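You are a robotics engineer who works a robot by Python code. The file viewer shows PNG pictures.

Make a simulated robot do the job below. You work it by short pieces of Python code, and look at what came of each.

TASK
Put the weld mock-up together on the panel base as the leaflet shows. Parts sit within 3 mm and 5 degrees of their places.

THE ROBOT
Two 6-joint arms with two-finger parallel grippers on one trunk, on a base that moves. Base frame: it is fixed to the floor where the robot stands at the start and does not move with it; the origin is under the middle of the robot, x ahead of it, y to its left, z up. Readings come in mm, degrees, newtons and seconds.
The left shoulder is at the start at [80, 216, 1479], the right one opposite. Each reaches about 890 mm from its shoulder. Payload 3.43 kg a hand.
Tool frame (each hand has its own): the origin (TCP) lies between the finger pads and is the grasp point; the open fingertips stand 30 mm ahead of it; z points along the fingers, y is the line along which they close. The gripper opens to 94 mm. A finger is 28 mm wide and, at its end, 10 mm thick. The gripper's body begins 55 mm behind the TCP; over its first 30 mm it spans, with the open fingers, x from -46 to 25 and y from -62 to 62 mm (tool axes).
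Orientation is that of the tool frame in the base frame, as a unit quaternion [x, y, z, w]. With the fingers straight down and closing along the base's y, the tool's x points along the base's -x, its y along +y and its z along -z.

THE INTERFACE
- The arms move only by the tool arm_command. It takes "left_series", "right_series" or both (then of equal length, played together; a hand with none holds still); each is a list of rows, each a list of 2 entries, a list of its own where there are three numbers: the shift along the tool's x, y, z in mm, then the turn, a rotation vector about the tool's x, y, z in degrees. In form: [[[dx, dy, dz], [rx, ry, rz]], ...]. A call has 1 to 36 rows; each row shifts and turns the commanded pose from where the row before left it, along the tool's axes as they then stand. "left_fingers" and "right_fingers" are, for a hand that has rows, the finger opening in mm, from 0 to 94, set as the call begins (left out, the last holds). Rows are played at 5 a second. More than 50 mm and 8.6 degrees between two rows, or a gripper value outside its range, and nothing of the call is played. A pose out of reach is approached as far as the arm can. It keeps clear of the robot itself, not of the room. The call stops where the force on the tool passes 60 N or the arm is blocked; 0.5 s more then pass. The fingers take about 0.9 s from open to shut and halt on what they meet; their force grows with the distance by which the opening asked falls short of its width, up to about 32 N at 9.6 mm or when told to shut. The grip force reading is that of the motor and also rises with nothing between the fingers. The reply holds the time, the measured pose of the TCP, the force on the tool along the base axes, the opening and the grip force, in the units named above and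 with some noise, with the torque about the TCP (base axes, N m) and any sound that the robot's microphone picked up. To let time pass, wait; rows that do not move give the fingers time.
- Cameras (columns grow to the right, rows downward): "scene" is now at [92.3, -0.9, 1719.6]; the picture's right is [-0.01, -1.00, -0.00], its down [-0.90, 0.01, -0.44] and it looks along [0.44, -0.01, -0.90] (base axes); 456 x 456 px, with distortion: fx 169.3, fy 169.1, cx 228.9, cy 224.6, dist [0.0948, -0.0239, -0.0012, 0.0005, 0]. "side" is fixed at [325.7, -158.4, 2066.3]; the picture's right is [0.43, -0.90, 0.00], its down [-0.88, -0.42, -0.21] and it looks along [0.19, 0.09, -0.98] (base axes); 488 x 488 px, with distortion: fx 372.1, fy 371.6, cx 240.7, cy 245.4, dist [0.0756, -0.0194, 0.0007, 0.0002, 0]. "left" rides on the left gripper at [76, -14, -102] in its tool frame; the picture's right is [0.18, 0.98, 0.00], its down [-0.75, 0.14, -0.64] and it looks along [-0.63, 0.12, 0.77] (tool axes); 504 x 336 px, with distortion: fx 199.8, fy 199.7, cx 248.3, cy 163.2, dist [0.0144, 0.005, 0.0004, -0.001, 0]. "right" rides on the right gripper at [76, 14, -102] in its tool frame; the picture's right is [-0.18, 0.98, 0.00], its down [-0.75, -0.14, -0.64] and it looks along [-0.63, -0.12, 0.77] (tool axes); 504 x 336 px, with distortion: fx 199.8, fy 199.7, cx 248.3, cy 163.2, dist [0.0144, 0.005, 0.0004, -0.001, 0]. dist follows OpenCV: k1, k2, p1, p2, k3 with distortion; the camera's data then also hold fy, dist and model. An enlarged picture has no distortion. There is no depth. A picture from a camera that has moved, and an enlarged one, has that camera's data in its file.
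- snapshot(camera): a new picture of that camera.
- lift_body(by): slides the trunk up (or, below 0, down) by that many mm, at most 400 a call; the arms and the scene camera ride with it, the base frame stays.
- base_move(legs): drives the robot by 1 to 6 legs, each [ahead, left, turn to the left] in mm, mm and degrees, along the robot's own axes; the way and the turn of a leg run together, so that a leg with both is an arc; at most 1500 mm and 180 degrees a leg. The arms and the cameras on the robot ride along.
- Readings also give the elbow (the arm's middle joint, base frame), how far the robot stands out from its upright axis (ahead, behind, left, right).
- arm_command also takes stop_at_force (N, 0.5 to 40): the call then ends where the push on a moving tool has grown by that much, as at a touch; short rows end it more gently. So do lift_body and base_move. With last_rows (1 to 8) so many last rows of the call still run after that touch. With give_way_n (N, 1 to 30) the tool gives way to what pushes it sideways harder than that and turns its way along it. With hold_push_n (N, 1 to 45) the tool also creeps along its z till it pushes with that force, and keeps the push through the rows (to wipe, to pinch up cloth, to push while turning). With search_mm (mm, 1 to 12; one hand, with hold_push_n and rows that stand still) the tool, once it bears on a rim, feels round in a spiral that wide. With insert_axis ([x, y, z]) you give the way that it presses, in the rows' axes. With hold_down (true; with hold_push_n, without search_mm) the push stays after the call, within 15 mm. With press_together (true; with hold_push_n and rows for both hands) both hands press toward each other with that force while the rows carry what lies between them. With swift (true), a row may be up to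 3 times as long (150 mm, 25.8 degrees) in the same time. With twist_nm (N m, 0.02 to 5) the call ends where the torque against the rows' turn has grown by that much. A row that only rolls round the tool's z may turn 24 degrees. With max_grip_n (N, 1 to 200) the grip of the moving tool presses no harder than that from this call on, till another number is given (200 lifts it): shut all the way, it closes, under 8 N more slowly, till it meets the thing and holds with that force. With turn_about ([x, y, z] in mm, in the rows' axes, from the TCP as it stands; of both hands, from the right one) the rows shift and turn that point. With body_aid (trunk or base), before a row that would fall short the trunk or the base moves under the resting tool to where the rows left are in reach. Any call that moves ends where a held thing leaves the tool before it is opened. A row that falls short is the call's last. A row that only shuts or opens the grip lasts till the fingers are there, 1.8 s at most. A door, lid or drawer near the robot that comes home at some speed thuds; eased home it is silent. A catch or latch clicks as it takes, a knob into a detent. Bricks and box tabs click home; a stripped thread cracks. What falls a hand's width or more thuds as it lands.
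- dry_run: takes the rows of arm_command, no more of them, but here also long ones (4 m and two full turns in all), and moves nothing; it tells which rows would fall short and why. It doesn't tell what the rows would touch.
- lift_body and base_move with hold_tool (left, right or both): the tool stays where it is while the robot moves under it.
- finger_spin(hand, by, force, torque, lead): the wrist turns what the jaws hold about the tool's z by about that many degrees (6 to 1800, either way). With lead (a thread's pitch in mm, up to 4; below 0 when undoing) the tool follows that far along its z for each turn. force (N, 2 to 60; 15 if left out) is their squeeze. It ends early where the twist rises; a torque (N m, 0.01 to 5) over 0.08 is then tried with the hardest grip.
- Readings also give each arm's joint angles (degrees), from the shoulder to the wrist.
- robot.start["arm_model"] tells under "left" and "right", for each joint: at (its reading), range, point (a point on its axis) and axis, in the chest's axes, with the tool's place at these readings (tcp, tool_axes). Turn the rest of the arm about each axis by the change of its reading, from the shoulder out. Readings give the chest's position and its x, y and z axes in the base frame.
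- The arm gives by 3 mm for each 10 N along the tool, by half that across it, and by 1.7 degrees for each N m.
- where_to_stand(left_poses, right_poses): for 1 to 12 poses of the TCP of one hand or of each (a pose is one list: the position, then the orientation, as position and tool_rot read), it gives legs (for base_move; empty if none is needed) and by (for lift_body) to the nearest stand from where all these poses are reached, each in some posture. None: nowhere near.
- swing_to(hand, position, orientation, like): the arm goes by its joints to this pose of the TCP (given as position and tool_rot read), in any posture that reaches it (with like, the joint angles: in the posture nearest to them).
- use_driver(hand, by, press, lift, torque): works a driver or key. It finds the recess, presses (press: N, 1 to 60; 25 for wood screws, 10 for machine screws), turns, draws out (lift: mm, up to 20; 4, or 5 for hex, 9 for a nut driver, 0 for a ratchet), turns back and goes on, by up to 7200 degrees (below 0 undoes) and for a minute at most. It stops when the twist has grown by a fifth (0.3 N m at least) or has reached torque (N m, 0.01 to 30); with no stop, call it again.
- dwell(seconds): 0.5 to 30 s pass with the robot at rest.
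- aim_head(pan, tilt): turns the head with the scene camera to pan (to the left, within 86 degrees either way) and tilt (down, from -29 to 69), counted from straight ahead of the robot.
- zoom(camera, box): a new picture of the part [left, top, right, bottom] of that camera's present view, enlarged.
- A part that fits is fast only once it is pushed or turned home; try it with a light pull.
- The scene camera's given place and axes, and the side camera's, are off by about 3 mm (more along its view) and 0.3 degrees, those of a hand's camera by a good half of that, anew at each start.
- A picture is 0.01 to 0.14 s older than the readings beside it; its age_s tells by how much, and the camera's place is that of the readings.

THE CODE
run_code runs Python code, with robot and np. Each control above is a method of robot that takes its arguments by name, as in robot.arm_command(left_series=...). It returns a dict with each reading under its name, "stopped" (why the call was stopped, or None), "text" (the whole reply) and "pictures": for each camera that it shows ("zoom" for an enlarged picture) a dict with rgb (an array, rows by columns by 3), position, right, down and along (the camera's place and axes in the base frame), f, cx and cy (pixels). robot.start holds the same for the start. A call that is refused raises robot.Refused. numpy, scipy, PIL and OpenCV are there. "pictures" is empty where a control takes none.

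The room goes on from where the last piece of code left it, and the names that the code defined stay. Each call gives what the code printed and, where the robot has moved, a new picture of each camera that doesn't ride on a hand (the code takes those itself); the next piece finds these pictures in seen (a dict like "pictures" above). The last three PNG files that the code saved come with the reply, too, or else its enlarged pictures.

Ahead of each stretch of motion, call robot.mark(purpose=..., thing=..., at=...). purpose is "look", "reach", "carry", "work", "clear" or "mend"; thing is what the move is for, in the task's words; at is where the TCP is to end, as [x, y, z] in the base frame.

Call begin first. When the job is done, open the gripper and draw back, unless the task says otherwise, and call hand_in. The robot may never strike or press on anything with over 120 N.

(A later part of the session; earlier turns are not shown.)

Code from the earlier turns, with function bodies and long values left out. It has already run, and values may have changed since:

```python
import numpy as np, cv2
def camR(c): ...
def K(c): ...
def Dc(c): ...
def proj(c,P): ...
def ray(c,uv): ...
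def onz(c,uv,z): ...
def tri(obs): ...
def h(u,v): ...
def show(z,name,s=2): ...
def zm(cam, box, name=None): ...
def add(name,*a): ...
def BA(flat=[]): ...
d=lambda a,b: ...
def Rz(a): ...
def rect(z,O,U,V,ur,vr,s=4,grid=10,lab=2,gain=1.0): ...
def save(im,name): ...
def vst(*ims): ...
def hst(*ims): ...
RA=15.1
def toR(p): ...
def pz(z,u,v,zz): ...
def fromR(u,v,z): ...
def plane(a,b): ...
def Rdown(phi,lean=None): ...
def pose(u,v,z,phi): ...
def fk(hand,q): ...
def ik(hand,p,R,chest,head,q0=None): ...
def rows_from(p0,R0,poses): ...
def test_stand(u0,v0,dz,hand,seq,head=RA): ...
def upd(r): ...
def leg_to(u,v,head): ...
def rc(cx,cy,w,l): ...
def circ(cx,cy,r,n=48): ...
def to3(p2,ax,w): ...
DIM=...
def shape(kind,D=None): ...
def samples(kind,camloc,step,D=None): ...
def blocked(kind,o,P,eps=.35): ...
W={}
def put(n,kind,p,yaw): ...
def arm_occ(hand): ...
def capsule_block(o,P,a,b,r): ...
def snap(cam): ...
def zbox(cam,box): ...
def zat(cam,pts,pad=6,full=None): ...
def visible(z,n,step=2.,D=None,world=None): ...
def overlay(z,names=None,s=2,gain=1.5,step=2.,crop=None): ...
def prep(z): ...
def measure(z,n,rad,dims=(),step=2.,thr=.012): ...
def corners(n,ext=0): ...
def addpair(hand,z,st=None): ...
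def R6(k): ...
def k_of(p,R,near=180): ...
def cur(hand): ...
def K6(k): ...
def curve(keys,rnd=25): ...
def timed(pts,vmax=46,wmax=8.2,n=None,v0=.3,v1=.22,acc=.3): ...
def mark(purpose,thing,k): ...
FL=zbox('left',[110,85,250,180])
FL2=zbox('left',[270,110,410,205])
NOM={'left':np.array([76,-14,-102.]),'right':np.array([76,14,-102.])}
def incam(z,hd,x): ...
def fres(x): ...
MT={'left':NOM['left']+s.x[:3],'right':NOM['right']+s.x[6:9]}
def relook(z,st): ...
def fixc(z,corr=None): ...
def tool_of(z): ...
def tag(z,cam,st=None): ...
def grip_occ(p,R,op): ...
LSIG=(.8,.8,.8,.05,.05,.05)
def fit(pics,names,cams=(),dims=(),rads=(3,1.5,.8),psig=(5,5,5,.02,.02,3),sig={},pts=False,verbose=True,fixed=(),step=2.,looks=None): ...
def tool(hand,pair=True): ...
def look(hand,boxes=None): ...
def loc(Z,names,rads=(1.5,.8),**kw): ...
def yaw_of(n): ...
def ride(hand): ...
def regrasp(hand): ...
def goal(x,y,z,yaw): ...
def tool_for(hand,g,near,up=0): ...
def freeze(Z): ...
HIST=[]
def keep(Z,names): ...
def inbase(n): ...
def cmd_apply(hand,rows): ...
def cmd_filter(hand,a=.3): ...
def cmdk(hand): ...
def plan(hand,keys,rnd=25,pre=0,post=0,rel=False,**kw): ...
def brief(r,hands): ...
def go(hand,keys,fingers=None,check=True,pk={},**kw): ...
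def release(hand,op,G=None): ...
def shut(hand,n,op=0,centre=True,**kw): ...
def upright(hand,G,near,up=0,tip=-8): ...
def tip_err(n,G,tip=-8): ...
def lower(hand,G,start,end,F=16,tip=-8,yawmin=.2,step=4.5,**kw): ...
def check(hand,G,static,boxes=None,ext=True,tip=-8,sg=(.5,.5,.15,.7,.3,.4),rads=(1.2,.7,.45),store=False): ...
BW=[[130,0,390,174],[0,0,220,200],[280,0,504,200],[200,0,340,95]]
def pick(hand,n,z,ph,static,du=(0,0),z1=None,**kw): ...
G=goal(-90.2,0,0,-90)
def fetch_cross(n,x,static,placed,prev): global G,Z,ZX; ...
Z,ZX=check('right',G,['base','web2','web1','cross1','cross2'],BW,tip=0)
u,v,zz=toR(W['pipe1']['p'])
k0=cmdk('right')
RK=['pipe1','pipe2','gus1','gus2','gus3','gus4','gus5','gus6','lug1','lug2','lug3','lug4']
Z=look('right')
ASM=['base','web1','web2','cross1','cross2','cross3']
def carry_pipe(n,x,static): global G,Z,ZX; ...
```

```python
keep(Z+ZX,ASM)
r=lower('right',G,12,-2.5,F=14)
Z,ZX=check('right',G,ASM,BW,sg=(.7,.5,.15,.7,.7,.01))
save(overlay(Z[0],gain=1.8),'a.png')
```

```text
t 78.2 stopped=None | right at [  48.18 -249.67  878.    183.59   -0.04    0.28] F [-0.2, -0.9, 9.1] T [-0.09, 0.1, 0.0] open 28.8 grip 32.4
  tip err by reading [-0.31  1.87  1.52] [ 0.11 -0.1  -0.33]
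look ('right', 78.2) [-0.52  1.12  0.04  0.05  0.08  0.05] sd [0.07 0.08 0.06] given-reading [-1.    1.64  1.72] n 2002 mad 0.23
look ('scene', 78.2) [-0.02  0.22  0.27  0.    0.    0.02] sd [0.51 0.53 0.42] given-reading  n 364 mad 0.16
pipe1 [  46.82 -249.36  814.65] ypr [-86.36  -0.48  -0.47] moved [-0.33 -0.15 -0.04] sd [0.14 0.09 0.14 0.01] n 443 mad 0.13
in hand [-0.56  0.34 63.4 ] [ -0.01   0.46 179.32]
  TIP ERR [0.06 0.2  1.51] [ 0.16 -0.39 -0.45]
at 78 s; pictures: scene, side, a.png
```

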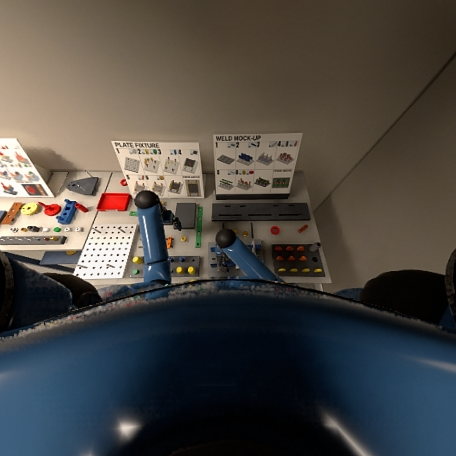

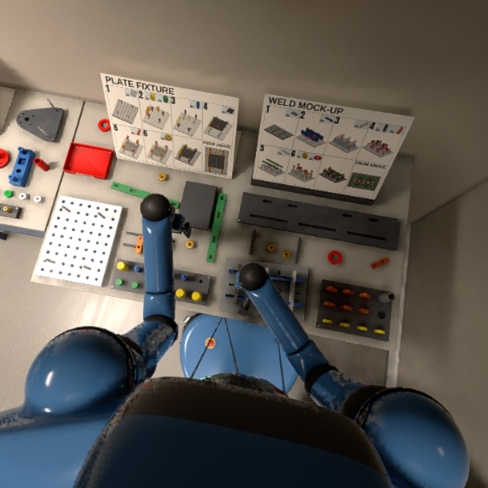

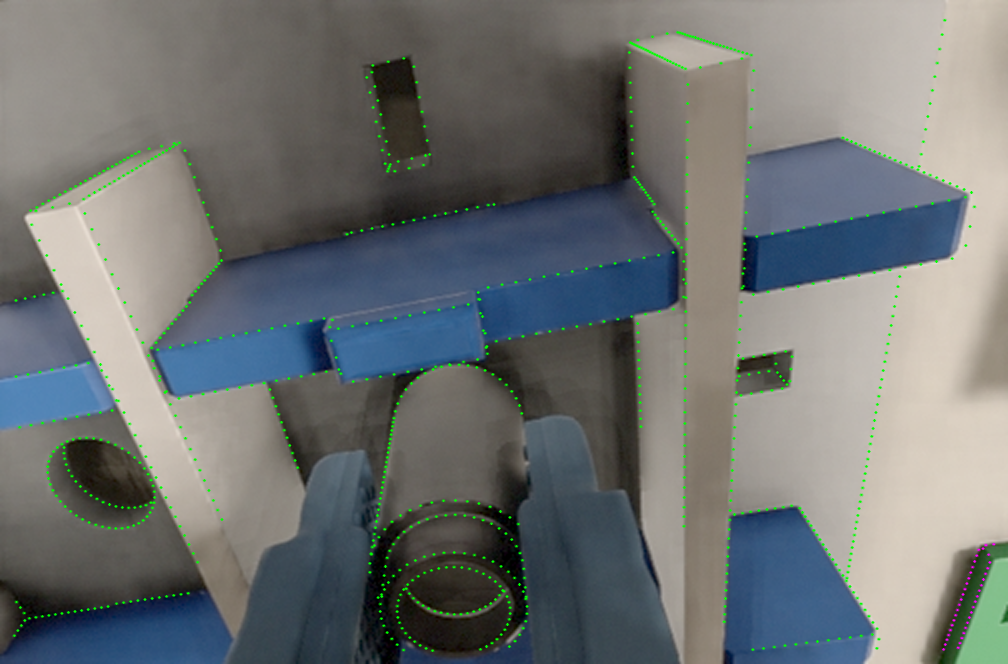

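```python
mark('clear','pipe',cur('right')); release('right',40,G)
Z=look('right'); loc(Z,ASM); fit(Z,['pipe1'],rads=(2,1,.6),psig=(.3,.3,2,.5,.5,.01)); print(inbase('pipe1'))
u,v,zz=toR(W['pipe2']['p']); k0=cmdk('right')
mark('reach','pipe',(u,v,881))
go('right',[(k0[0],k0[1],928,k0[3]),(u,v,930,182),(u,v,915,182)],pk=dict(rnd=[12,12]))
Z=look('right'); loc(Z,['gus2','gus3','gus5','gus6','ring1']); keep(Z,RK[1:]+['ring1'])
fit(Z,['pipe2'],rads=(1.5,.8,.5),psig=(1,1,.3,.3,.3,.3)); print(cur('right'))
ZX=[zat('side',corners('base')),zat('scene',corners('base'))]; keep(ZX,ASM+['pipe1'])
save(overlay(Z[0]),'a.png'); save(overlay(ZX[1]),'b.png')
```

```text
t 79.5 stopped=None | right at [  47.09 -249.48  877.6   183.53    0.24    0.21] F [-1.0, 0.6, -0.4] T [0.0, 0.0, 0.03] open 39.9 grip 0.2
look ('right', 79.5) [-0.03  1.01  0.26 -0.12  0.08  0.03] sd [0.08 0.08 0.06] given-reading [-1.09 -0.28  1.44] n 1942 mad 0.20
pipe1 [  46.48 -249.49  815.02] ypr [-86.52  -0.13   0.03] moved [-0.07 -0.11  1.89] sd [0.16 0.09 0.3  0.01] n 567 mad 0.10
(array([-45.08,  -0.11,   1.89]), array([-90.  ,  -0.04,   0.05]))
t 82.6 stopped=None | right at [ 481.16 -199.64  915.9   182.04   -0.1    -0.01] F [0.8, 0.7, -0.2] T [-0.01, 0.0, 0.04] open 39.9 grip 0.1
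  dev [1.57 2.4  0.9 ] [0.1  0.01 0.04]
look ('right', 82.6) [-0.61  0.07 -0.88  0.05 -0.06  0.08] sd [0.14 0.15 0.22] given-reading [-2.48 -1.61  1.54] n 583 mad 0.36
pipe2 [ 478.84 -201.26  815.65] ypr [74.9  -0.16 -0.08] moved [-0.75  0.77 -0.1 ] sd [0.19 0.11 0.26 0.01] n 651 mad 0.11
[ 480.93 -200.21  915.02  182.12   -0.18   -0.04]
at 83 s; pictures: scene, side, a.png, b.png
```

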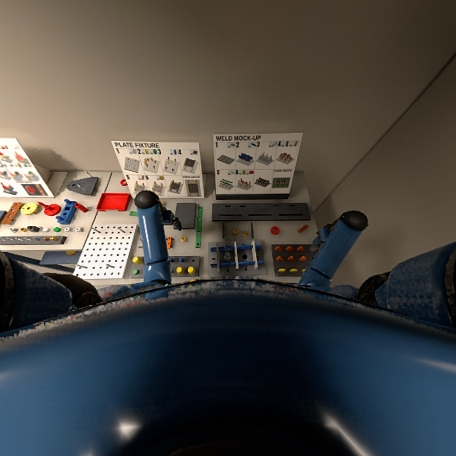

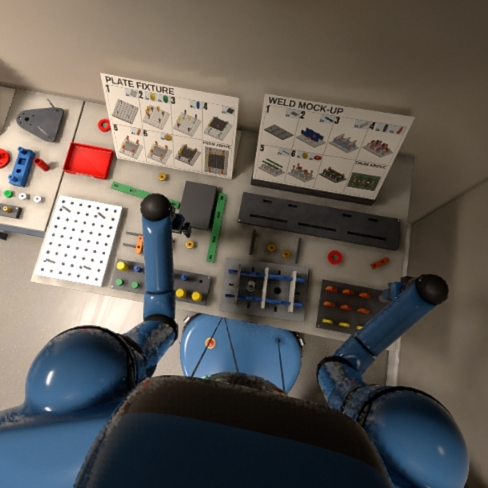

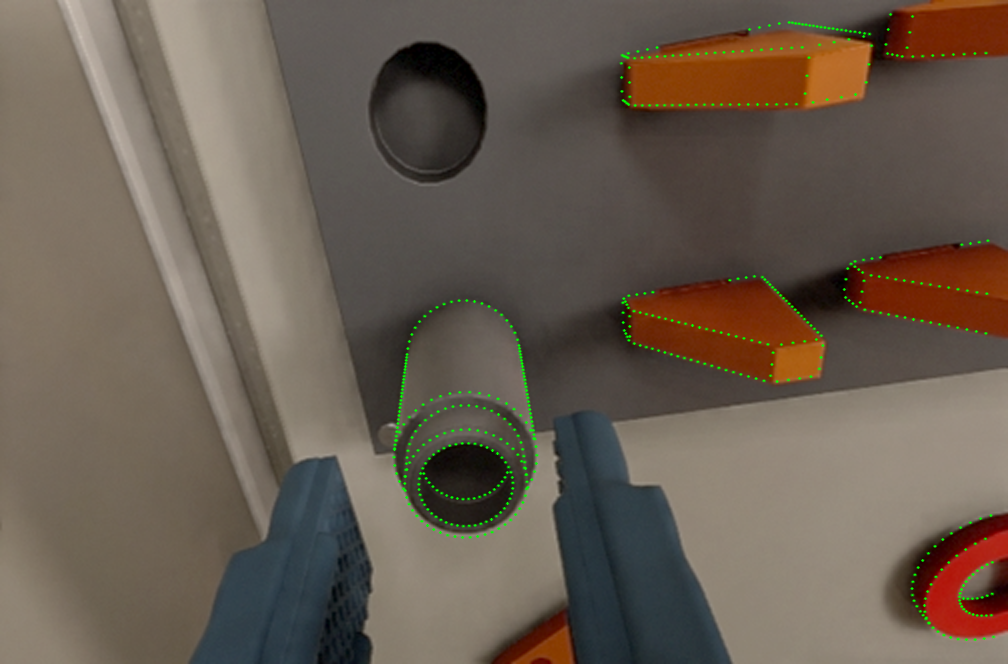

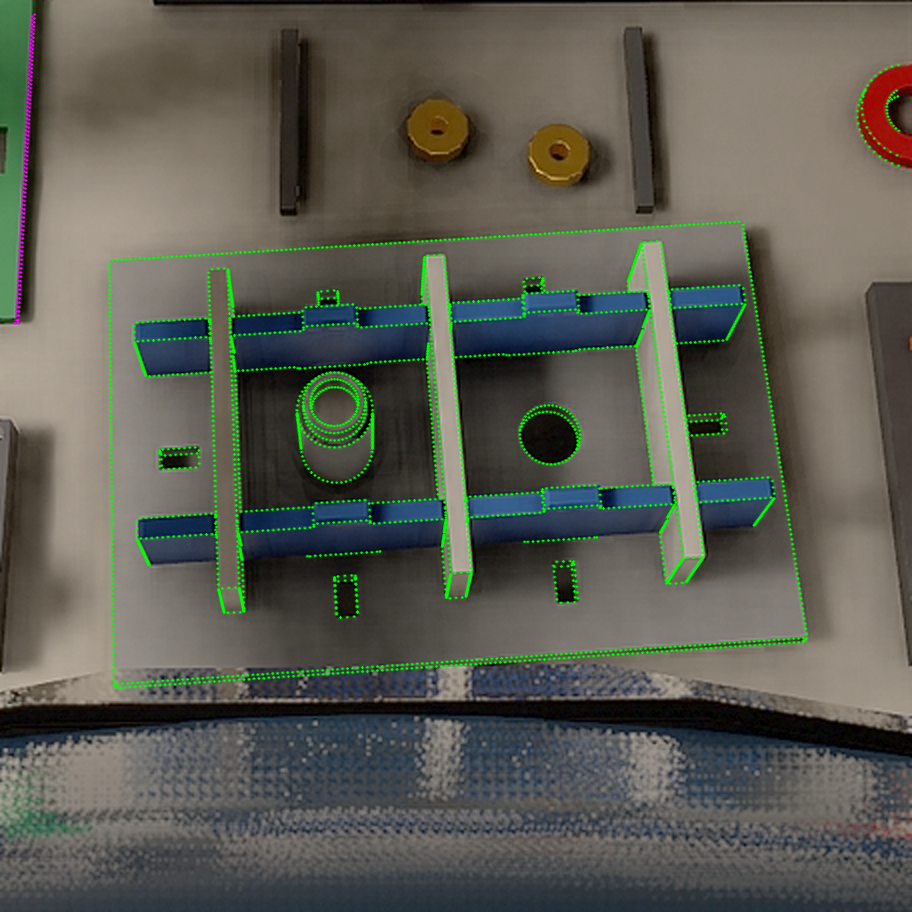

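```python
carry_pipe('pipe2',45,['gus3','gus5','gus6'])
keep(Z+ZX,ASM+['pipe1'])
HB=[z for z in HIST if z['t']>70 and 'base' in z['names']]
for z in HB:
    if z['world']['pipe1']['p'][1]>-300 and z['t']>80: z['world']['pipe1']=W['pipe1']
MS=fit(HB,None,fixed=['base'],rads=(1.2,.7,.5),looks=LSIG,psig=(.4,.4,.5,1,.15,.3),sig={'pipe1':(.3,.3,2,.3,.3,.01)},dims=['pH','pTop','webH'],verbose=False)
for n in ASM[1:]+['pipe1']: print(n,inbase(n))
print(DIM['pH'],DIM['pTop'],DIM['webH'])
Z,ZX=check('right',G,ASM+['pipe1'],BW,sg=(.7,.5,.15,.7,.7,.01))
save(overlay(Z[0],gain=1.8),'a.png');save(overlay(Z[2],gain=1.8),'b.png')
```

```text
t 83.7 stopped=None | right at [ 477.97 -203.02  881.7   182.12   -0.04    0.07] F [-0.1, 0.7, -0.1] T [-0.04, 0.0, 0.01] open 39.9 grip 0.1
  dev [-0.02 -0.57  0.45] [ 0.19 -0.02  0.22]
look ('right', 83.7) [ 0.59  0.04  0.08  0.01 -0.02 -0.03] sd [0.12 0.13 0.12] given-reading [0.44 0.23 2.86] n 1053 mad 0.34
pipe2 [ 479.24 -201.64  815.66] ypr [-88.     0.01  -0.1 ] moved [ 0.41 -0.38  0.01] sd [0.12 0.09 0.09 0.01] n 572 mad 0.14
t 84.5 stopped=None | right at [ 478.12 -202.86  881.5   182.12   -0.04    0.08] F [-0.2, 0.2, -0.2] T [-0.02, -0.01, 0.01] open 29.2 grip 32.0
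  before grip [-0.69 -1.11 66.12] [  0.09   0.05 179.83]
t 87.8 stopped=None | right at [ 136.11 -244.7   895.    183.04   -0.02    0.13] F [1.0, -0.2, 0.0] T [0.03, 0.0, -0.02] open 29.2 grip 31.8
  dev [-0.32 -0.1  -1.23] [ 0.03 -0.13 -0.44]
look ('right', 87.8) [ 0.7   0.45  1.06 -0.12  0.06 -0.01] sd [0.08 0.08 0.06] given-reading [ 0.29 -0.55  3.06] n 2277 mad 0.21
look ('scene', 87.8) [ 0.12  0.39 -0.37  0.    0.01 -0.02] sd [0.52 0.53 0.56] given-reading  n 852 mad 0.23
pipe2 [ 136.6  -243.85  829.94] ypr [-86.97  -0.81   0.04] moved [ 0.53 -0.56  0.  ] sd [0.2  0.09 0.14 0.01] n 414 mad 0.14
in hand [-0.11 -0.5  66.12] [ -0.     0.74 179.81]
  TIP ERR [ 0.08  0.21 16.83] [-0.45 -0.72  0.05]
web1 (array([ 0.39, 40.22,  0.29]), array([-0.1 , -0.08,  0.19]))
web2 (array([  0.43, -39.85,  -0.45]), array([-0.08,  0.02,  0.08]))
cross1 (array([-90.22,   0.2 ,  -0.11]), array([-89.9 ,   0.04,  -0.28]))
cross2 (array([-0.17,  0.32,  0.12]), array([-89.93,   0.06,  -0.46]))
cross3 (array([89.74,  0.05,  0.1 ]), array([-89.97,   0.06,  -0.85]))
pipe1 (array([-44.78,   0.44,   1.44]), array([-90.  ,  -0.04,   0.15]))
56.00879427898905 66.32005818456628 49.398100781791754
look ('right', 87.8) [ 0.57 -0.34  0.67  0.02 -0.01  0.02] sd [0.07 0.08 0.05] given-reading [ 0.29 -0.55  3.06] n 2644 mad 0.13
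look ('scene', 87.8) [0.03 0.04 0.16 0.   0.01 0.01] sd [0.52 0.52 0.54] given-reading  n 1076 mad 0.14
pipe2 [ 136.98 -243.94  829.59] ypr [-86.94  -1.15  -0.15] moved [-0.22  0.12  0.04] sd [0.19 0.09 0.14 0.01] n 403 mad 0.13
in hand [-0.24 -0.28 66.07] [ -0.     1.19 179.74]
  TIP ERR [ 0.24  0.56 16.48] [-0.42 -1.06 -0.14]
at 88 s; pictures: scene, side, a.png, b.png
```

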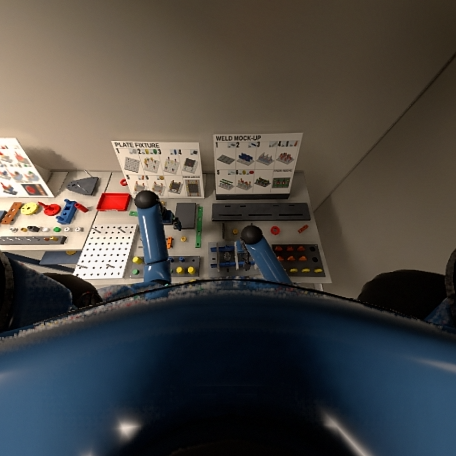

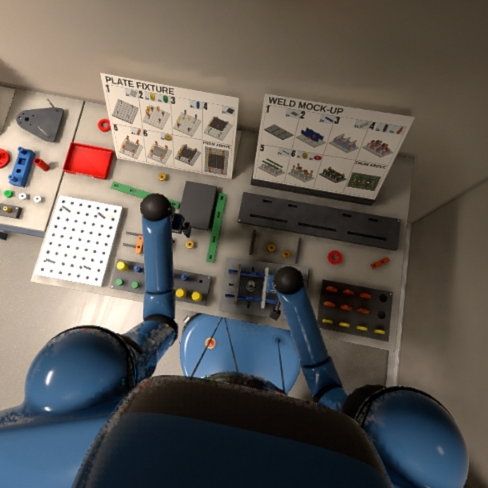

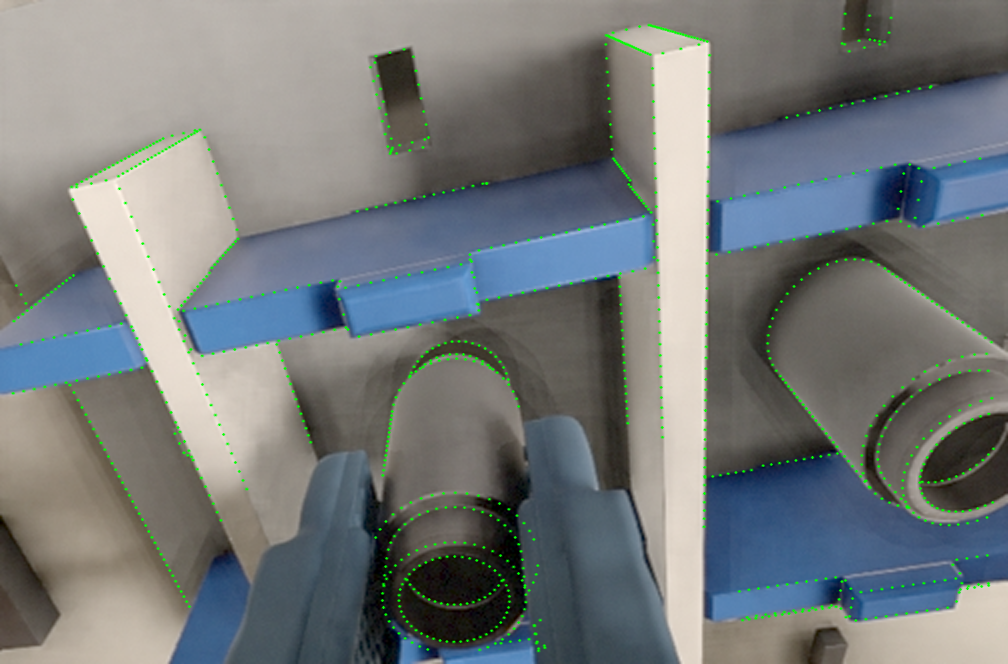

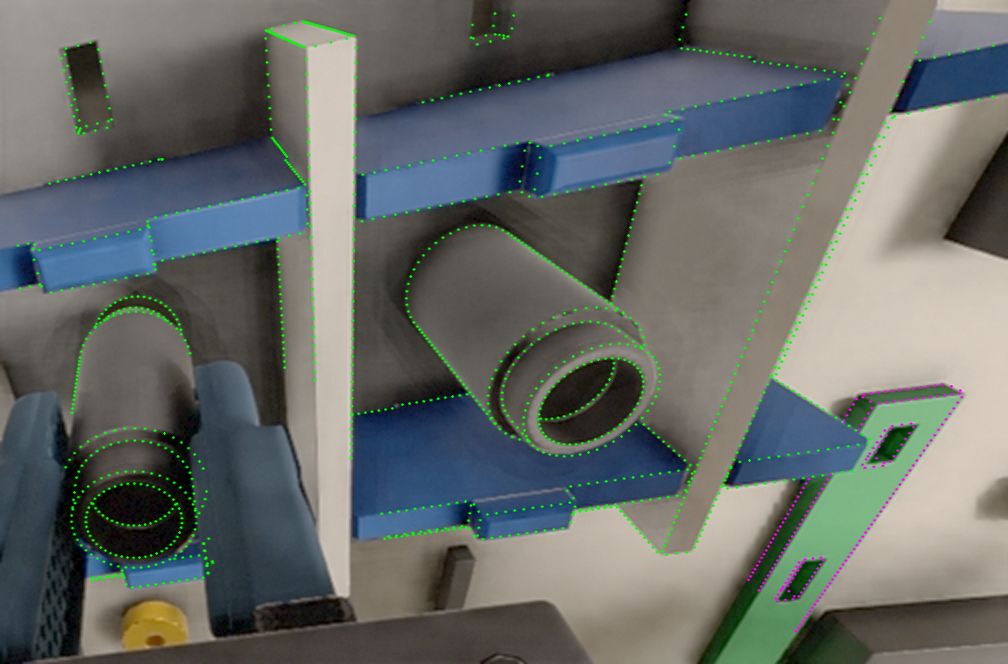

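```python
r=lower('right',G,12,-2,F=14)
Z,ZX=check('right',G,ASM+['pipe1'],BW,sg=(.7,.5,.15,.7,.7,.01))
save(overlay(Z[0],gain=1.8),'a.png')
```

```text
t 89.2 stopped=None | right at [ 135.22 -242.6   881.3   183.1     0.      0.17] F [-1.1, -1.8, 6.4] T [-0.04, 0.07, 0.01] open 29.2 grip 31.7
  tip err by reading [-1.45 -0.62  2.12] [-0.38 -1.11 -0.09]
look ('right', 89.2) [ 0.16 -0.42 -1.17  0.    0.02  0.14] sd [0.08 0.09 0.06] given-reading [-2.14 -3.74 -0.86] n 1592 mad 0.34
look ('scene', 89.2) [0.13 0.04 0.12 0.   0.01 0.01] sd [0.52 0.52 0.54] given-reading  n 1061 mad 0.14
pipe2 [ 135.97 -242.4   814.05] ypr [-86.76  -1.45  -0.02] moved [-0.14 -0.07 -0.01] sd [0.14 0.09 0.14 0.01] n 452 mad 0.13
in hand [-0.17 -0.13 66.09] [ -0.     1.43 179.83]
  TIP ERR [-1.34 -0.32  0.94] [-0.24 -1.36 -0.  ]
at 89 s; pictures: scene, side, a.png
```

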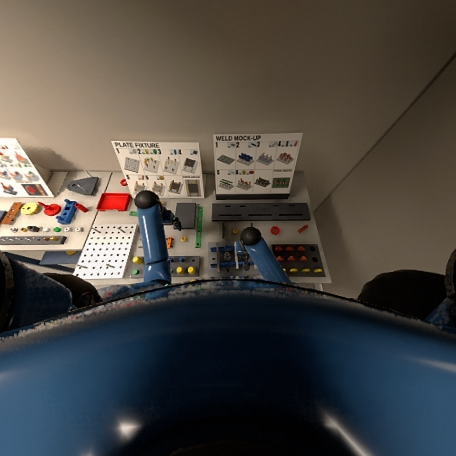

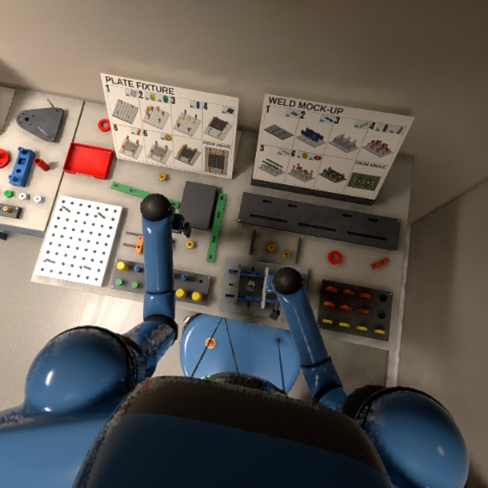

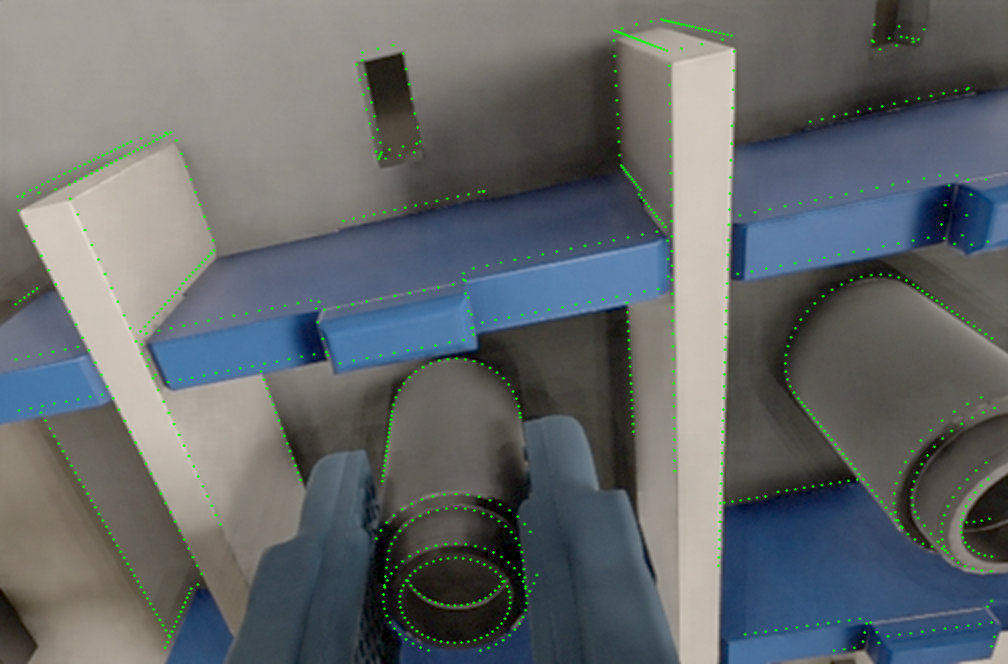

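```python
def coarse(Z,names,rng=3.,rz=2.):
    cam=Z[0]['cam']; Z=[z for z in Z if z['cam']==cam]; lk=Z[0]['look']; lk['d']=np.zeros(6); data=[]
    for z in Z:
        c=fixc(z); sm=cv2.GaussianBlur(prep(z),(0,0),1.0); gx=cv2.Sobel(sm,-1,1,0)/8; gy=cv2.Sobel(sm,-1,0,1)/8
        for n in names:
            idx,Pl,Tl,_=visible(z,n,3.)
            if len(idx)<3: continue
            w=W[n]; P=w['p']+Pl[idx]@w['R'].T; uv=proj(c,P); t=proj(c,P+.05*Tl[idx]@w['R'].T)-uv; t/=np.linalg.norm(t,axis=1)[:,None]+1e-12
            J=np.stack([proj(c,P-e)-uv for e in np.eye(3)],2); data.append((gx,gy,uv,np.stack([-t[:,1],t[:,0]],1),J))
    g=np.arange(-rng,rng+.01,.375); D=np.array([(a,b,cz) for a in g for b in g for cz in np.arange(-rz,rz+.01,.667)]); S=np.zeros(len(D))
    for gx,gy,uv,nn,J in data:
        q=(uv[None]+np.einsum('nij,kj->kni',J,D)).astype(np.float32)
        a=cv2.remap(gx,q[...,0],q[...,1],cv2.INTER_LINEAR)*nn[None,:,0,None]+cv2.remap(gy,q[...,0],q[...,1],cv2.INTER_LINEAR)*nn[None,:,1,None]
        S+=np.sqrt(np.minimum(np.linalg.norm(a,axis=2),.06)).sum(1)
    S*=1-.003*(D**2).sum(1); lk['d'][:3]=D[S.argmax()]
def loc(Z,names,rads=(1.,.6),**kw):
    if Z[0]['cam'] in MT: coarse(Z,names)
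    return fit(Z,names,fixed='all',looks=(1,1,1,.05,.05,.05),rads=(1.,.6),**kw)
Z,ZX=check('right',G,ASM+['pipe1'],BW,sg=(.7,.5,.15,.7,.7,.01))
save(overlay(Z[0],gain=1.8),'a.png')
```

```text
look ('right', 89.2) [-1.16 -0.96 -1.53  0.05 -0.02 -0.05] sd [0.07 0.06 0.04] given-reading [-2.14 -3.74 -0.86] n 2406 mad 0.12
look ('scene', 89.2) [0.16 0.05 0.15 0.   0.01 0.01] sd [0.56 0.56 0.59] given-reading  n 1056 mad 0.14
pipe2 [ 136.31 -243.71  813.69] ypr [-86.94  -1.44  -0.  ] moved [ 0.19  0.04 -0.  ] sd [0.14 0.09 0.14 0.01] n 475 mad 0.13
in hand [-0.21 -0.33 66.09] [ -0.     1.47 179.87]
  TIP ERR [-0.01 -0.07  0.58] [-0.42 -1.35  0.01]
at 89 s; pictures: a.png
```

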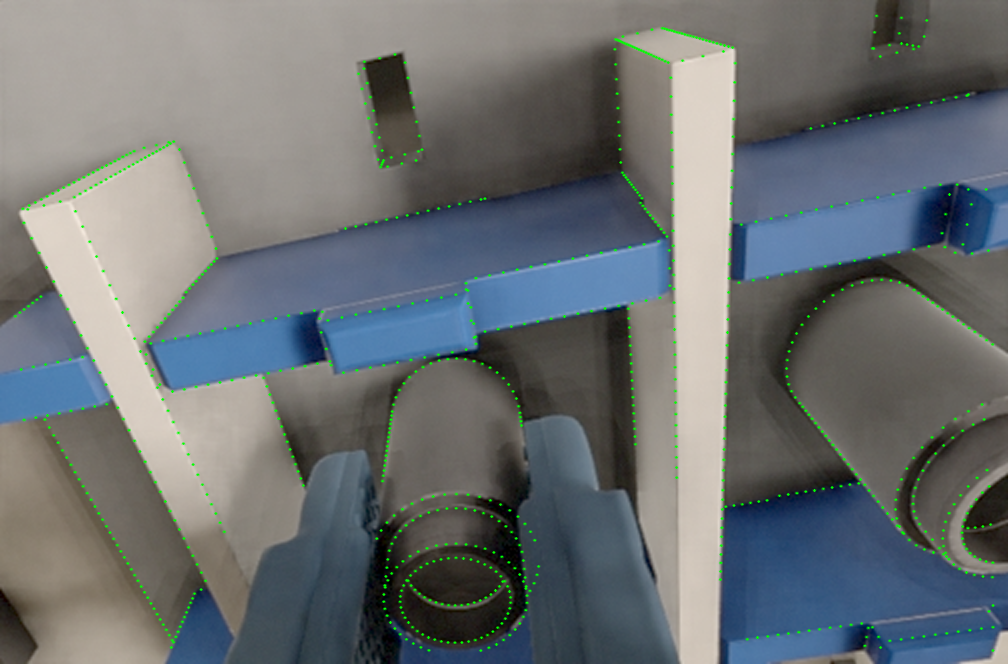

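```python
def fpt(z,u,v,y):
    c=incam(z,z['cam'],np.r_[MT[z['cam']]-NOM[z['cam']],0,0,0]); d=ray(c,h(u,v)); return c['position']+d*(y-c['position'][1])/d[1]
for nm,a in {'near rail tip':(FL,447,236,-45.5),'near rail side':(FL,462,270,-45.5),'near rail edge low':(FL,240,660,-45.5),'far rail tip':(FL,465,452,-45.5),'step':(FL,318,208,-57),'step out':(FL,232,212,-63),'outer low':(FL,0,466,-68),'R near rail tip':(FL2,405,240,45.5),'R near rail in':(FL2,386,262,45.5),'R rail edge low':(FL2,560,660,45.5),'R rail outer low':(FL2,650,650,47.5),'R seam':(FL2,700,640,50.5)}.items(): print(nm,fpt(*a))
mark('clear','pipe',cur('right')); release('right',40,(G[0]+[0,0,1.],G[1]))
u,v,zz=toR(W['gus1']['p']); ph=270+yaw_of('gus1'); k0=cmdk('right')
mark('reach','gusset',(u-1,v,848))
go('right',[(k0[0],k0[1],926,k0[3]),(u-8,v,922,ph),(u-1,v,890,ph)],pk=dict(rnd=[10,14]))
Z=look('right'); loc(Z,['gus1','gus2','gus4','gus5','lug1','lug2','base','cross3']); keep(Z,RK[2:]+['base'])
fit(Z,['gus1'],rads=(1,.6),psig=(.5,.5,.2,.7,.2,.7)); print(cur('right'))
save(overlay(Z[0]),'a.png')
```

```text
near rail tip [ 14.42 -45.5    1.65]
near rail side [  9.5 -45.5   5. ]
near rail edge low [  9.14 -45.5  -40.62]
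far rail tip [ -7.97 -45.5    2.99]
step [ 12.54 -57.     5.93]
step out [ 12.02 -63.     4.02]
outer low [  6.13 -68.   -23.37]
R near rail tip [13.03 45.5   3.29]
R near rail in [ 9.79 45.5   4.43]
R rail edge low [  8.09  45.5  -39.17]
R rail outer low [ 13.45  47.5  -42.27]
R seam [ 14.52  50.5  -41.87]
t 90.4 stopped=None | right at [ 135.18 -242.38  881.    183.09    0.04    0.17] F [0.6, -0.4, -0.1] T [0.03, 0.0, -0.01] open 40.2 grip 0.0
t 93.9 stopped=None | right at [ 307.65 -255.77  890.8   270.56   -0.16   -0.14] F [0.9, -0.3, 0.2] T [0.01, 0.0, 0.02] open 40.2 grip 0.0
  dev [-0.77  1.56  0.8 ] [-0.14  0.16  0.07]
look ('right', 93.9) [-0.07 -0.48  0.27 -0.02 -0.01 -0.03] sd [0.12 0.09 0.08] given-reading [-0.74 -2.03  1.48] n 1271 mad 0.20
gus1 [ 309.29 -257.33  815.45] ypr [-0.05 -0.06 -0.06] moved [-0.13  0.   -0.02] sd [0.07 0.17 0.19 0.19] n 218 mad 0.11
[ 308.09 -255.97  891.07  270.53   -0.13   -0.13]
at 94 s; pictures: scene, side, a.png
```

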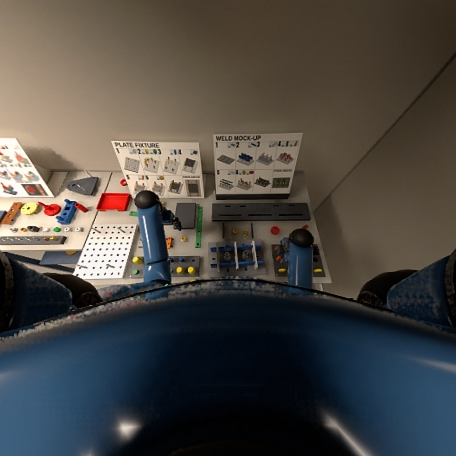

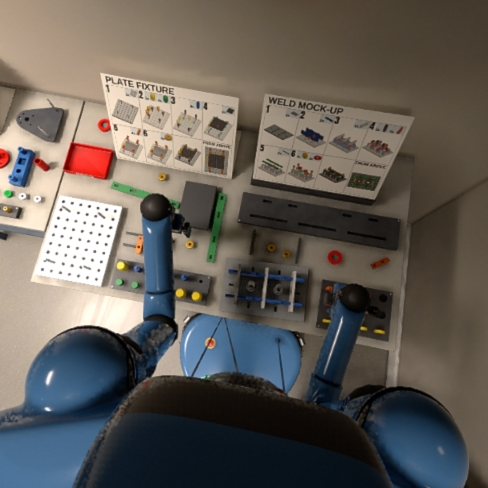

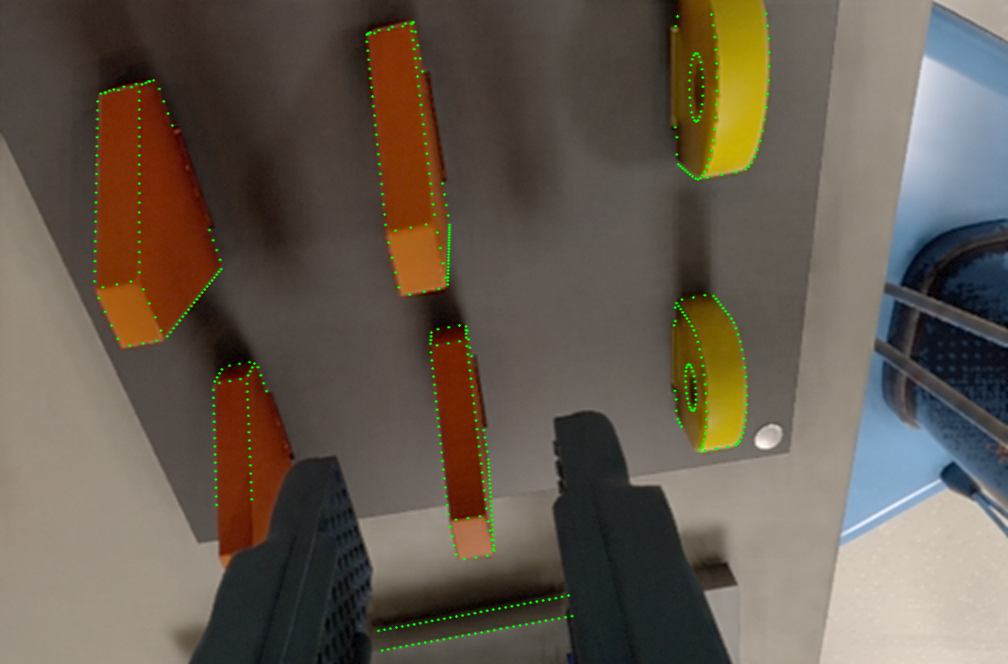

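```python
ASM=['base','web1','web2','cross1','cross2','cross3','pipe1','pipe2']
BG=[[130,0,390,174],[0,0,220,200],[280,0,504,200],[190,50,320,137]]
def near_names(n,r=110):
    return [k for k in W if isinstance(W[k]['kind'],str) and k!=n and k not in ASM and np.linalg.norm(W[k]['p']-W[n]['p'])<r]+['base']
def carry_gusset(n,x,y,yaw,H=934,via=None):
    global G,Z,ZX
    pick('right',n,866.8,270+yaw_of(n),near_names(n),du=(-1,0))
    G=goal(x,y,0,yaw); ph=273.5+yaw if yaw!=180 else 93.5; out=toR(G[0]+G[1][:,0])-toR(G[0])
    kh=upright('right',G,ph,up=15); kh[:3]+=3*out; k0=cmdk('right')
    mark('carry','gusset',upright('right',G,ph))
    up=k0.copy(); up[2]=H; mid=kh.copy(); mid[2]=H; mid[:3]+=10*out
    keys=[up]+([K6([*via,H,(k0[3]+ph)/2])] if via else [])+[mid,kh]
    go('right',keys,pk=dict(rnd=[20]+([40] if via else [])+[12],v0=.15,acc=.25))
    Z,ZX=check('right',G,ASM,BG,sg=(.5,.4,.15,.5,.7,.7))
    save(overlay(Z[0],gain=1.8),'a.png')
carry_gusset('gus1',-45,-61.5,-90)
```

```text
t 94.9 stopped=None | right at [ 307.41 -257.78  866.    269.93   -0.16   -0.15] F [0.1, -0.3, 0.2] T [-0.02, -0.01, -0.03] open 40.2 grip 0.1
  dev [-1.    0.4   0.03] [-0.24  0.25  0.  ]
look ('right', 94.9) [ 0.23 -0.23  0.93  0.05 -0.01  0.01] sd [0.1  0.09 0.06] given-reading [-1.12 -1.56  2.08] n 1119 mad 0.15
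gus1 [ 309.17 -257.27  815.45] ypr [-0.23 -0.08 -0.02] moved [-0.12  0.06  0.  ] sd [0.07 0.13 0.1  0.15] n 237 mad 0.09
t 95.9 stopped=None | right at [ 307.07 -257.9   865.8   269.97    0.39   -0.07] F [0.1, 0.6, -1.1] T [0.0, 0.03, -0.01] open 6.7 grip 31.5
  before grip [ 1.65 -0.47 51.47] [   0.16    0.29 -179.89]
t 99.8 stopped=None | right at [  51.5  -312.2   878.7   183.2    -0.11    0.13] F [0.2, 0.7, -1.0] T [-0.02, 0.0, -0.01] open 6.5 grip 32.5
  dev [ 1.14 -0.12 -1.01] [ 0.12 -0.12 -0.28]
look ('right', 99.8) [ 0.03 -0.16 -0.1   0.05 -0.05  0.02] sd [0.1  0.1  0.09] given-reading [-0.89 -0.88  0.88] n 1729 mad 0.18
look ('scene', 99.8) [-0.08  0.03  0.41  0.    0.    0.  ] sd [0.56 0.58 0.41] given-reading  n 607 mad 0.11
gus1 [  51.9  -313.56  827.12] ypr [-87.23   0.49  -0.28] moved [0.06 0.14 0.  ] sd [0.1  0.07 0.15 0.33] n 106 mad 0.06
in hand [ 1.51 -0.07 51.47] [  0.46  -0.31 179.63]
  TIP ERR [ 2.83  1.4  13.89] [-0.71  0.58 -0.26]
at 100 s; pictures: scene, side, a.png
```

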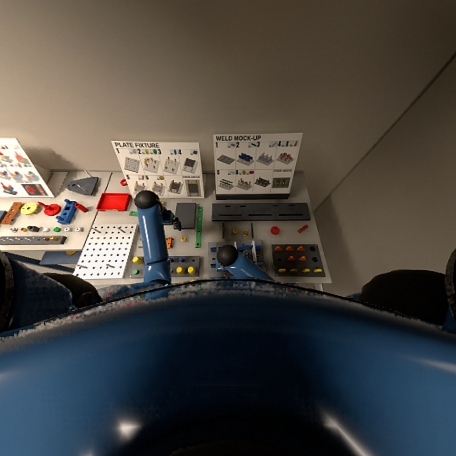

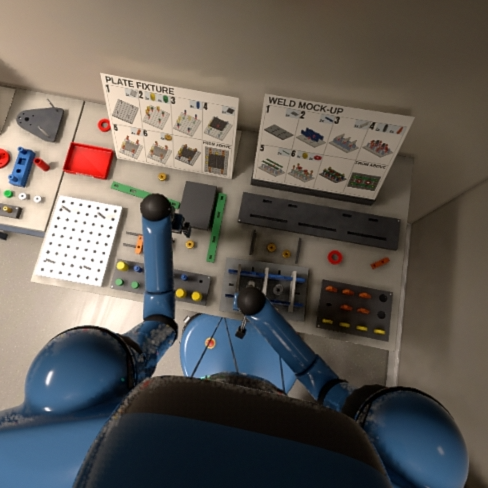

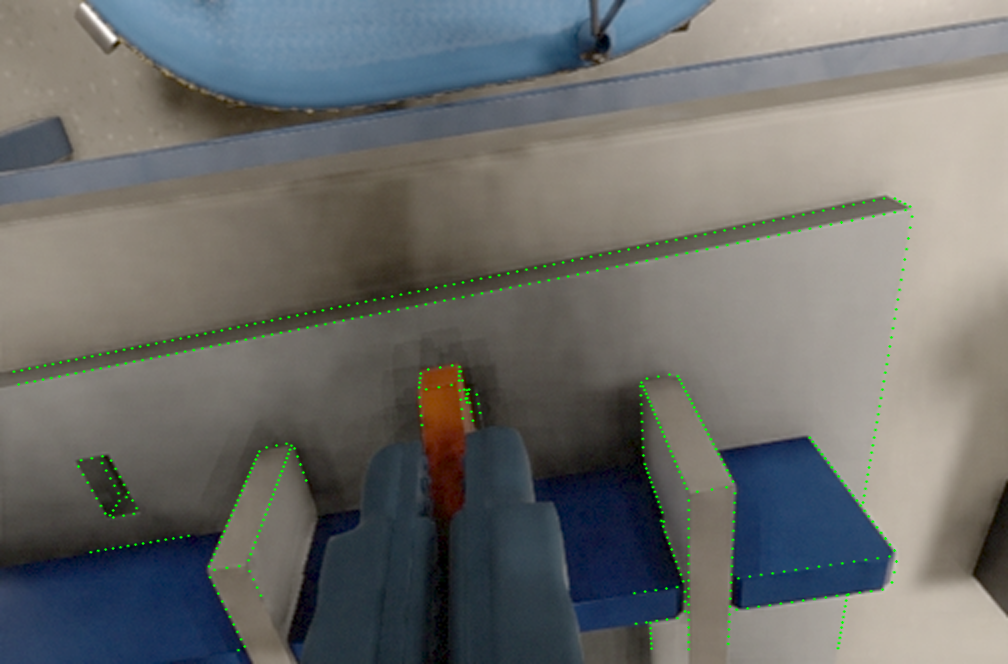

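```python
keep(Z+ZX,ASM)
SG=(.5,.4,.15,.5,.7,.2)
def seat(static,start=12.5,end=-2,F=14,boxes=None,sg=None,hand='right',tip=-8,**kw):
    global Z,ZX
    r=lower(hand,G,start,end,F=F,tip=tip,**kw)
    Z,ZX=check(hand,G,static,boxes or BG,sg=sg or SG,tip=tip)
    save(overlay(Z[0],gain=1.8),'a.png'); return r
r=seat(ASM,yawmin=.8)
```

```text
t 101.1 stopped=None | right at [  49.47 -308.23  863.3   183.17   -0.02    0.28] F [0.6, -1.9, 1.2] T [-0.13, -0.02, 0.04] open 6.5 grip 31.6
  tip err by reading [-1.15 -0.37 -1.4 ] [-0.77  0.43 -0.08]
look ('right', 101.1) [-1.02 -0.45  0.91 -0.01 -0.07  0.04] sd [0.1  0.1  0.09] given-reading [-0.85 -0.93  2.7 ] n 1528 mad 0.19
look ('scene', 101.1) [-0.06  0.08  0.37  0.    0.    0.  ] sd [0.56 0.58 0.42] given-reading  n 636 mad 0.10
gus1 [  50.16 -310.66  812.74] ypr [-87.23   0.4   -0.05] moved [0.1  0.09 0.01] sd [0.22 0.08 0.15 0.2 ] n 98 mad 0.11
in hand [ 1.43 -0.17 51.46] [  0.44  -0.31 179.63]
  TIP ERR [-0.18 -0.12 -0.49] [-0.71  0.49 -0.04]
at 101 s; pictures: scene, side, a.png
```

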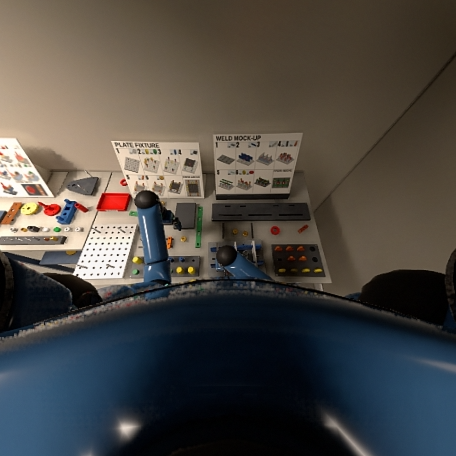

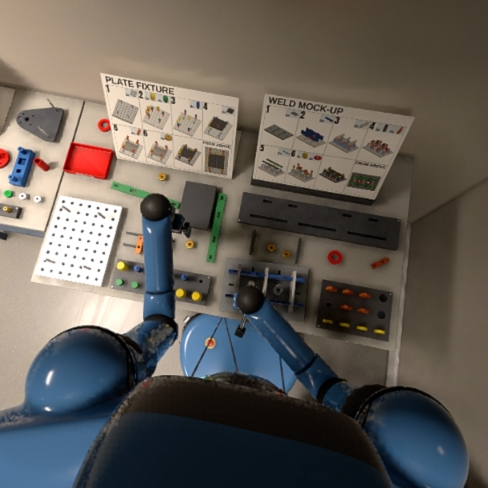

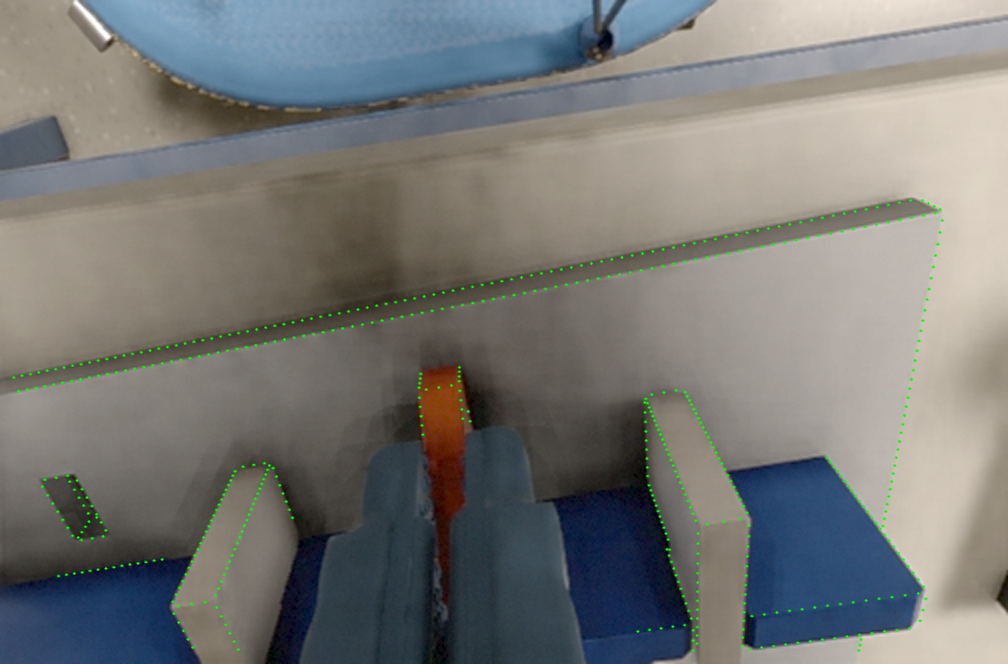

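```python
def next_gusset(n,H=917,via=None):
    global Z
    mark('clear','gusset',cur('right')); ASM.append(release('right',28,G))
    out=toR(G[0]+G[1][:,0])-toR(G[0])
    u,v,zz=toR(W[n]['p']); ph=270+yaw_of(n); k0=cmdk('right'); up=k0.copy(); up[2]=H; up[:3]+=4*out
    mark('reach','gusset',(u-1,v,866.8))
    go('right',[up,(u-8,v,H-3,ph),(u-1,v,890,ph)],pk=dict(rnd=[10,14]))
    Z=look('right'); nn=near_names(n); loc(Z,[n]+nn); keep(Z,[n]+nn)
    fit(Z,[n],rads=(1,.6),psig=(.5,.5,.2,.7,.2,.7))
next_gusset('gus2'); carry_gusset('gus2',45,-61.5,-90)
```

```text
t 102.0 stopped=None | right at [  48.39 -307.63  863.5   183.24    0.02   -0.26] F [-0.2, 0.6, 0.5] T [-0.02, -0.01, 0.0] open 27.5 grip 0.1
t 105.5 stopped=None | right at [ 363.47 -256.54  890.6   270.68   -0.04    0.25] F [0.1, 0.6, -0.7] T [0.0, -0.01, -0.02] open 27.5 grip 0.0
  dev [0.01 0.74 0.6 ] [0.25 0.05 0.01]
look ('right', 105.5) [-0.   -1.11 -0.02  0.03  0.   -0.01] sd [0.12 0.12 0.09] given-reading [-0.99 -1.36  1.22] n 1110 mad 0.22
gus2 [ 364.49 -257.25  815.55] ypr [-0.03 -0.09 -0.  ] moved [ 0.03  0.03 -0.  ] sd [0.08 0.16 0.19 0.19] n 225 mad 0.11
t 106.4 stopped=None | right at [ 362.71 -258.2   866.    270.12    0.07   -0.2 ] F [0.8, -0.5, 0.5] T [0.0, 0.0, 0.02] open 27.5 grip 0.0
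  dev [ 0.27 -0.65 -0.4 ] [-0.03 -0.    0.15]
look ('right', 106.4) [ 1.85 -0.39  0.24  0.01  0.    0.02] sd [0.1  0.11 0.08] given-reading [ 1.84 -2.    1.36] n 1038 mad 0.17
gus2 [ 364.39 -257.22  815.55] ypr [-0.22 -0.11  0.04] moved [-0.1   0.03  0.  ] sd [0.07 0.12 0.1  0.15] n 235 mad 0.09
t 107.2 stopped=None | right at [ 362.74 -258.11  865.9   270.12    0.08   -0.19] F [0.4, 0.2, 0.4] T [-0.02, -0.02, 0.0] open 7.2 grip 31.6
  before grip [ 0.77  0.53 50.69] [   0.36    0.06 -179.76]
t 111.0 stopped=None | right at [ 140.06 -307.19  879.7   183.52    0.17   -0.08] F [-0.4, 0.7, 0.5] T [0.02, -0.01, -0.03] open 6.7 grip 32.3
  dev [-0.19  0.33  0.8 ] [-0.18  0.07  0.04]
look ('right', 111.0) [-0.89 -0.32 -1.19  0.02 -0.08  0.01] sd [0.11 0.09 0.08] given-reading [-2.54 -0.86  0.25] n 1984 mad 0.20
look ('scene', 111.0) [ 0.11 -0.13  0.43 -0.    0.01  0.05] sd [0.55 0.56 0.6 ] given-reading  n 1077 mad 0.15
gus2 [ 140.27 -308.68  827.81] ypr [-87.29   1.1   -0.28] moved [ 0.14  0.3  -0.02] sd [0.1  0.07 0.15 0.33] n 112 mad 0.07
in hand [ 0.48 -0.16 50.71] [  0.82  -1.18 179.79]
  TIP ERR [ 3.25 -0.1  14.59] [-0.77  1.19 -0.27]
at 111 s; pictures: scene, side, a.png
```

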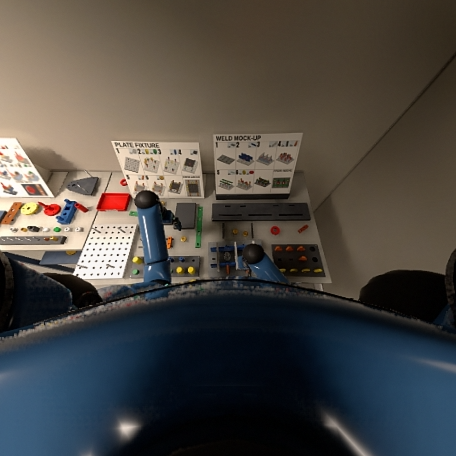

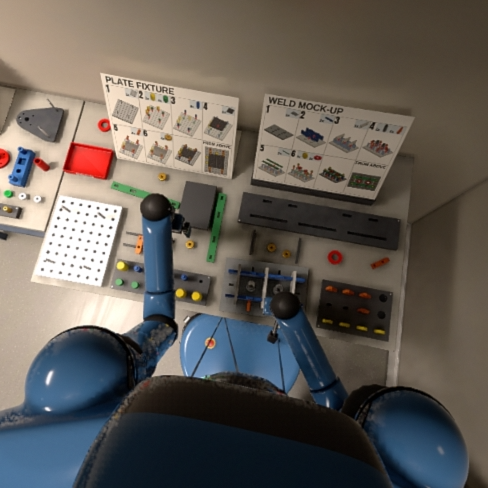

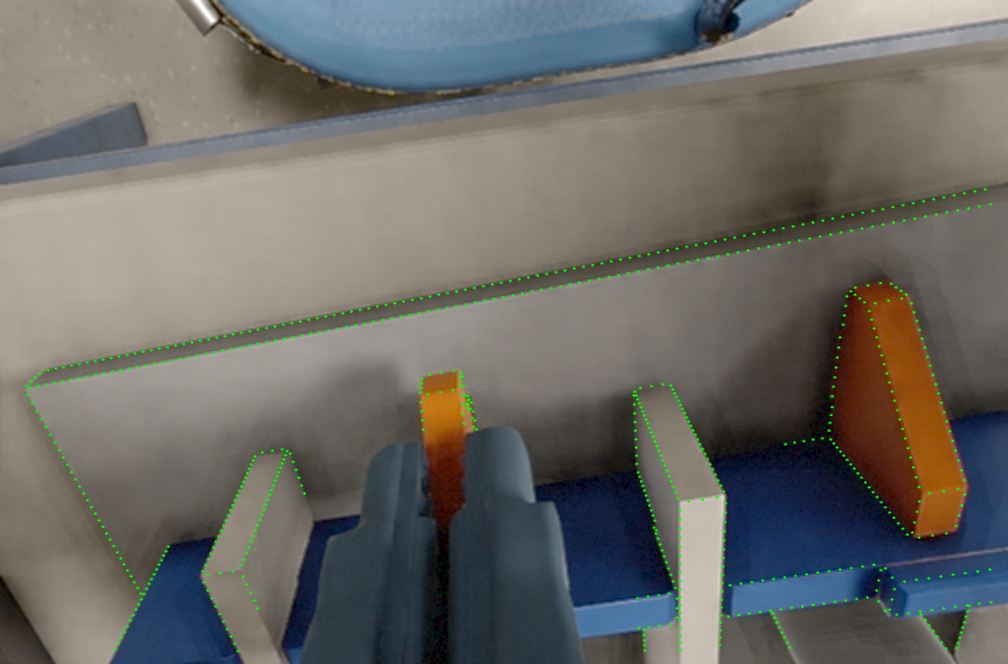

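```python
keep(Z+ZX,list(ASM))
r=seat(ASM,yawmin=1.2)
```

```text
t 112.4 stopped=None | right at [ 139.76 -305.25  864.5   183.53    0.04   -0.05] F [-1.0, -1.2, 7.1] T [-0.08, 0.04, -0.02] open 6.7 grip 32.6
  tip err by reading [ 0.27 -0.28  0.59] [-0.76  1.23 -0.25]
look ('right', 112.4) [ 1.05 -0.17 -1.36 -0.01 -0.07 -0.03] sd [0.1  0.09 0.08] given-reading [ 0.6  -1.72  1.54] n 1699 mad 0.18
look ('scene', 112.4) [ 0.17 -0.15  0.31 -0.    0.01  0.05] sd [0.55 0.56 0.6 ] given-reading  n 1084 mad 0.16
gus2 [ 140.46 -304.84  812.44] ypr [-87.31   1.24  -0.31] moved [ 0.09 -0.11 -0.  ] sd [0.19 0.08 0.15 0.2 ] n 90 mad 0.07
in hand [ 0.6  -0.24 50.71] [  0.81  -1.21 179.71]
  TIP ERR [-0.62  0.32 -0.77] [-0.79  1.33 -0.3 ]
at 112 s; pictures: scene, side, a.png
```

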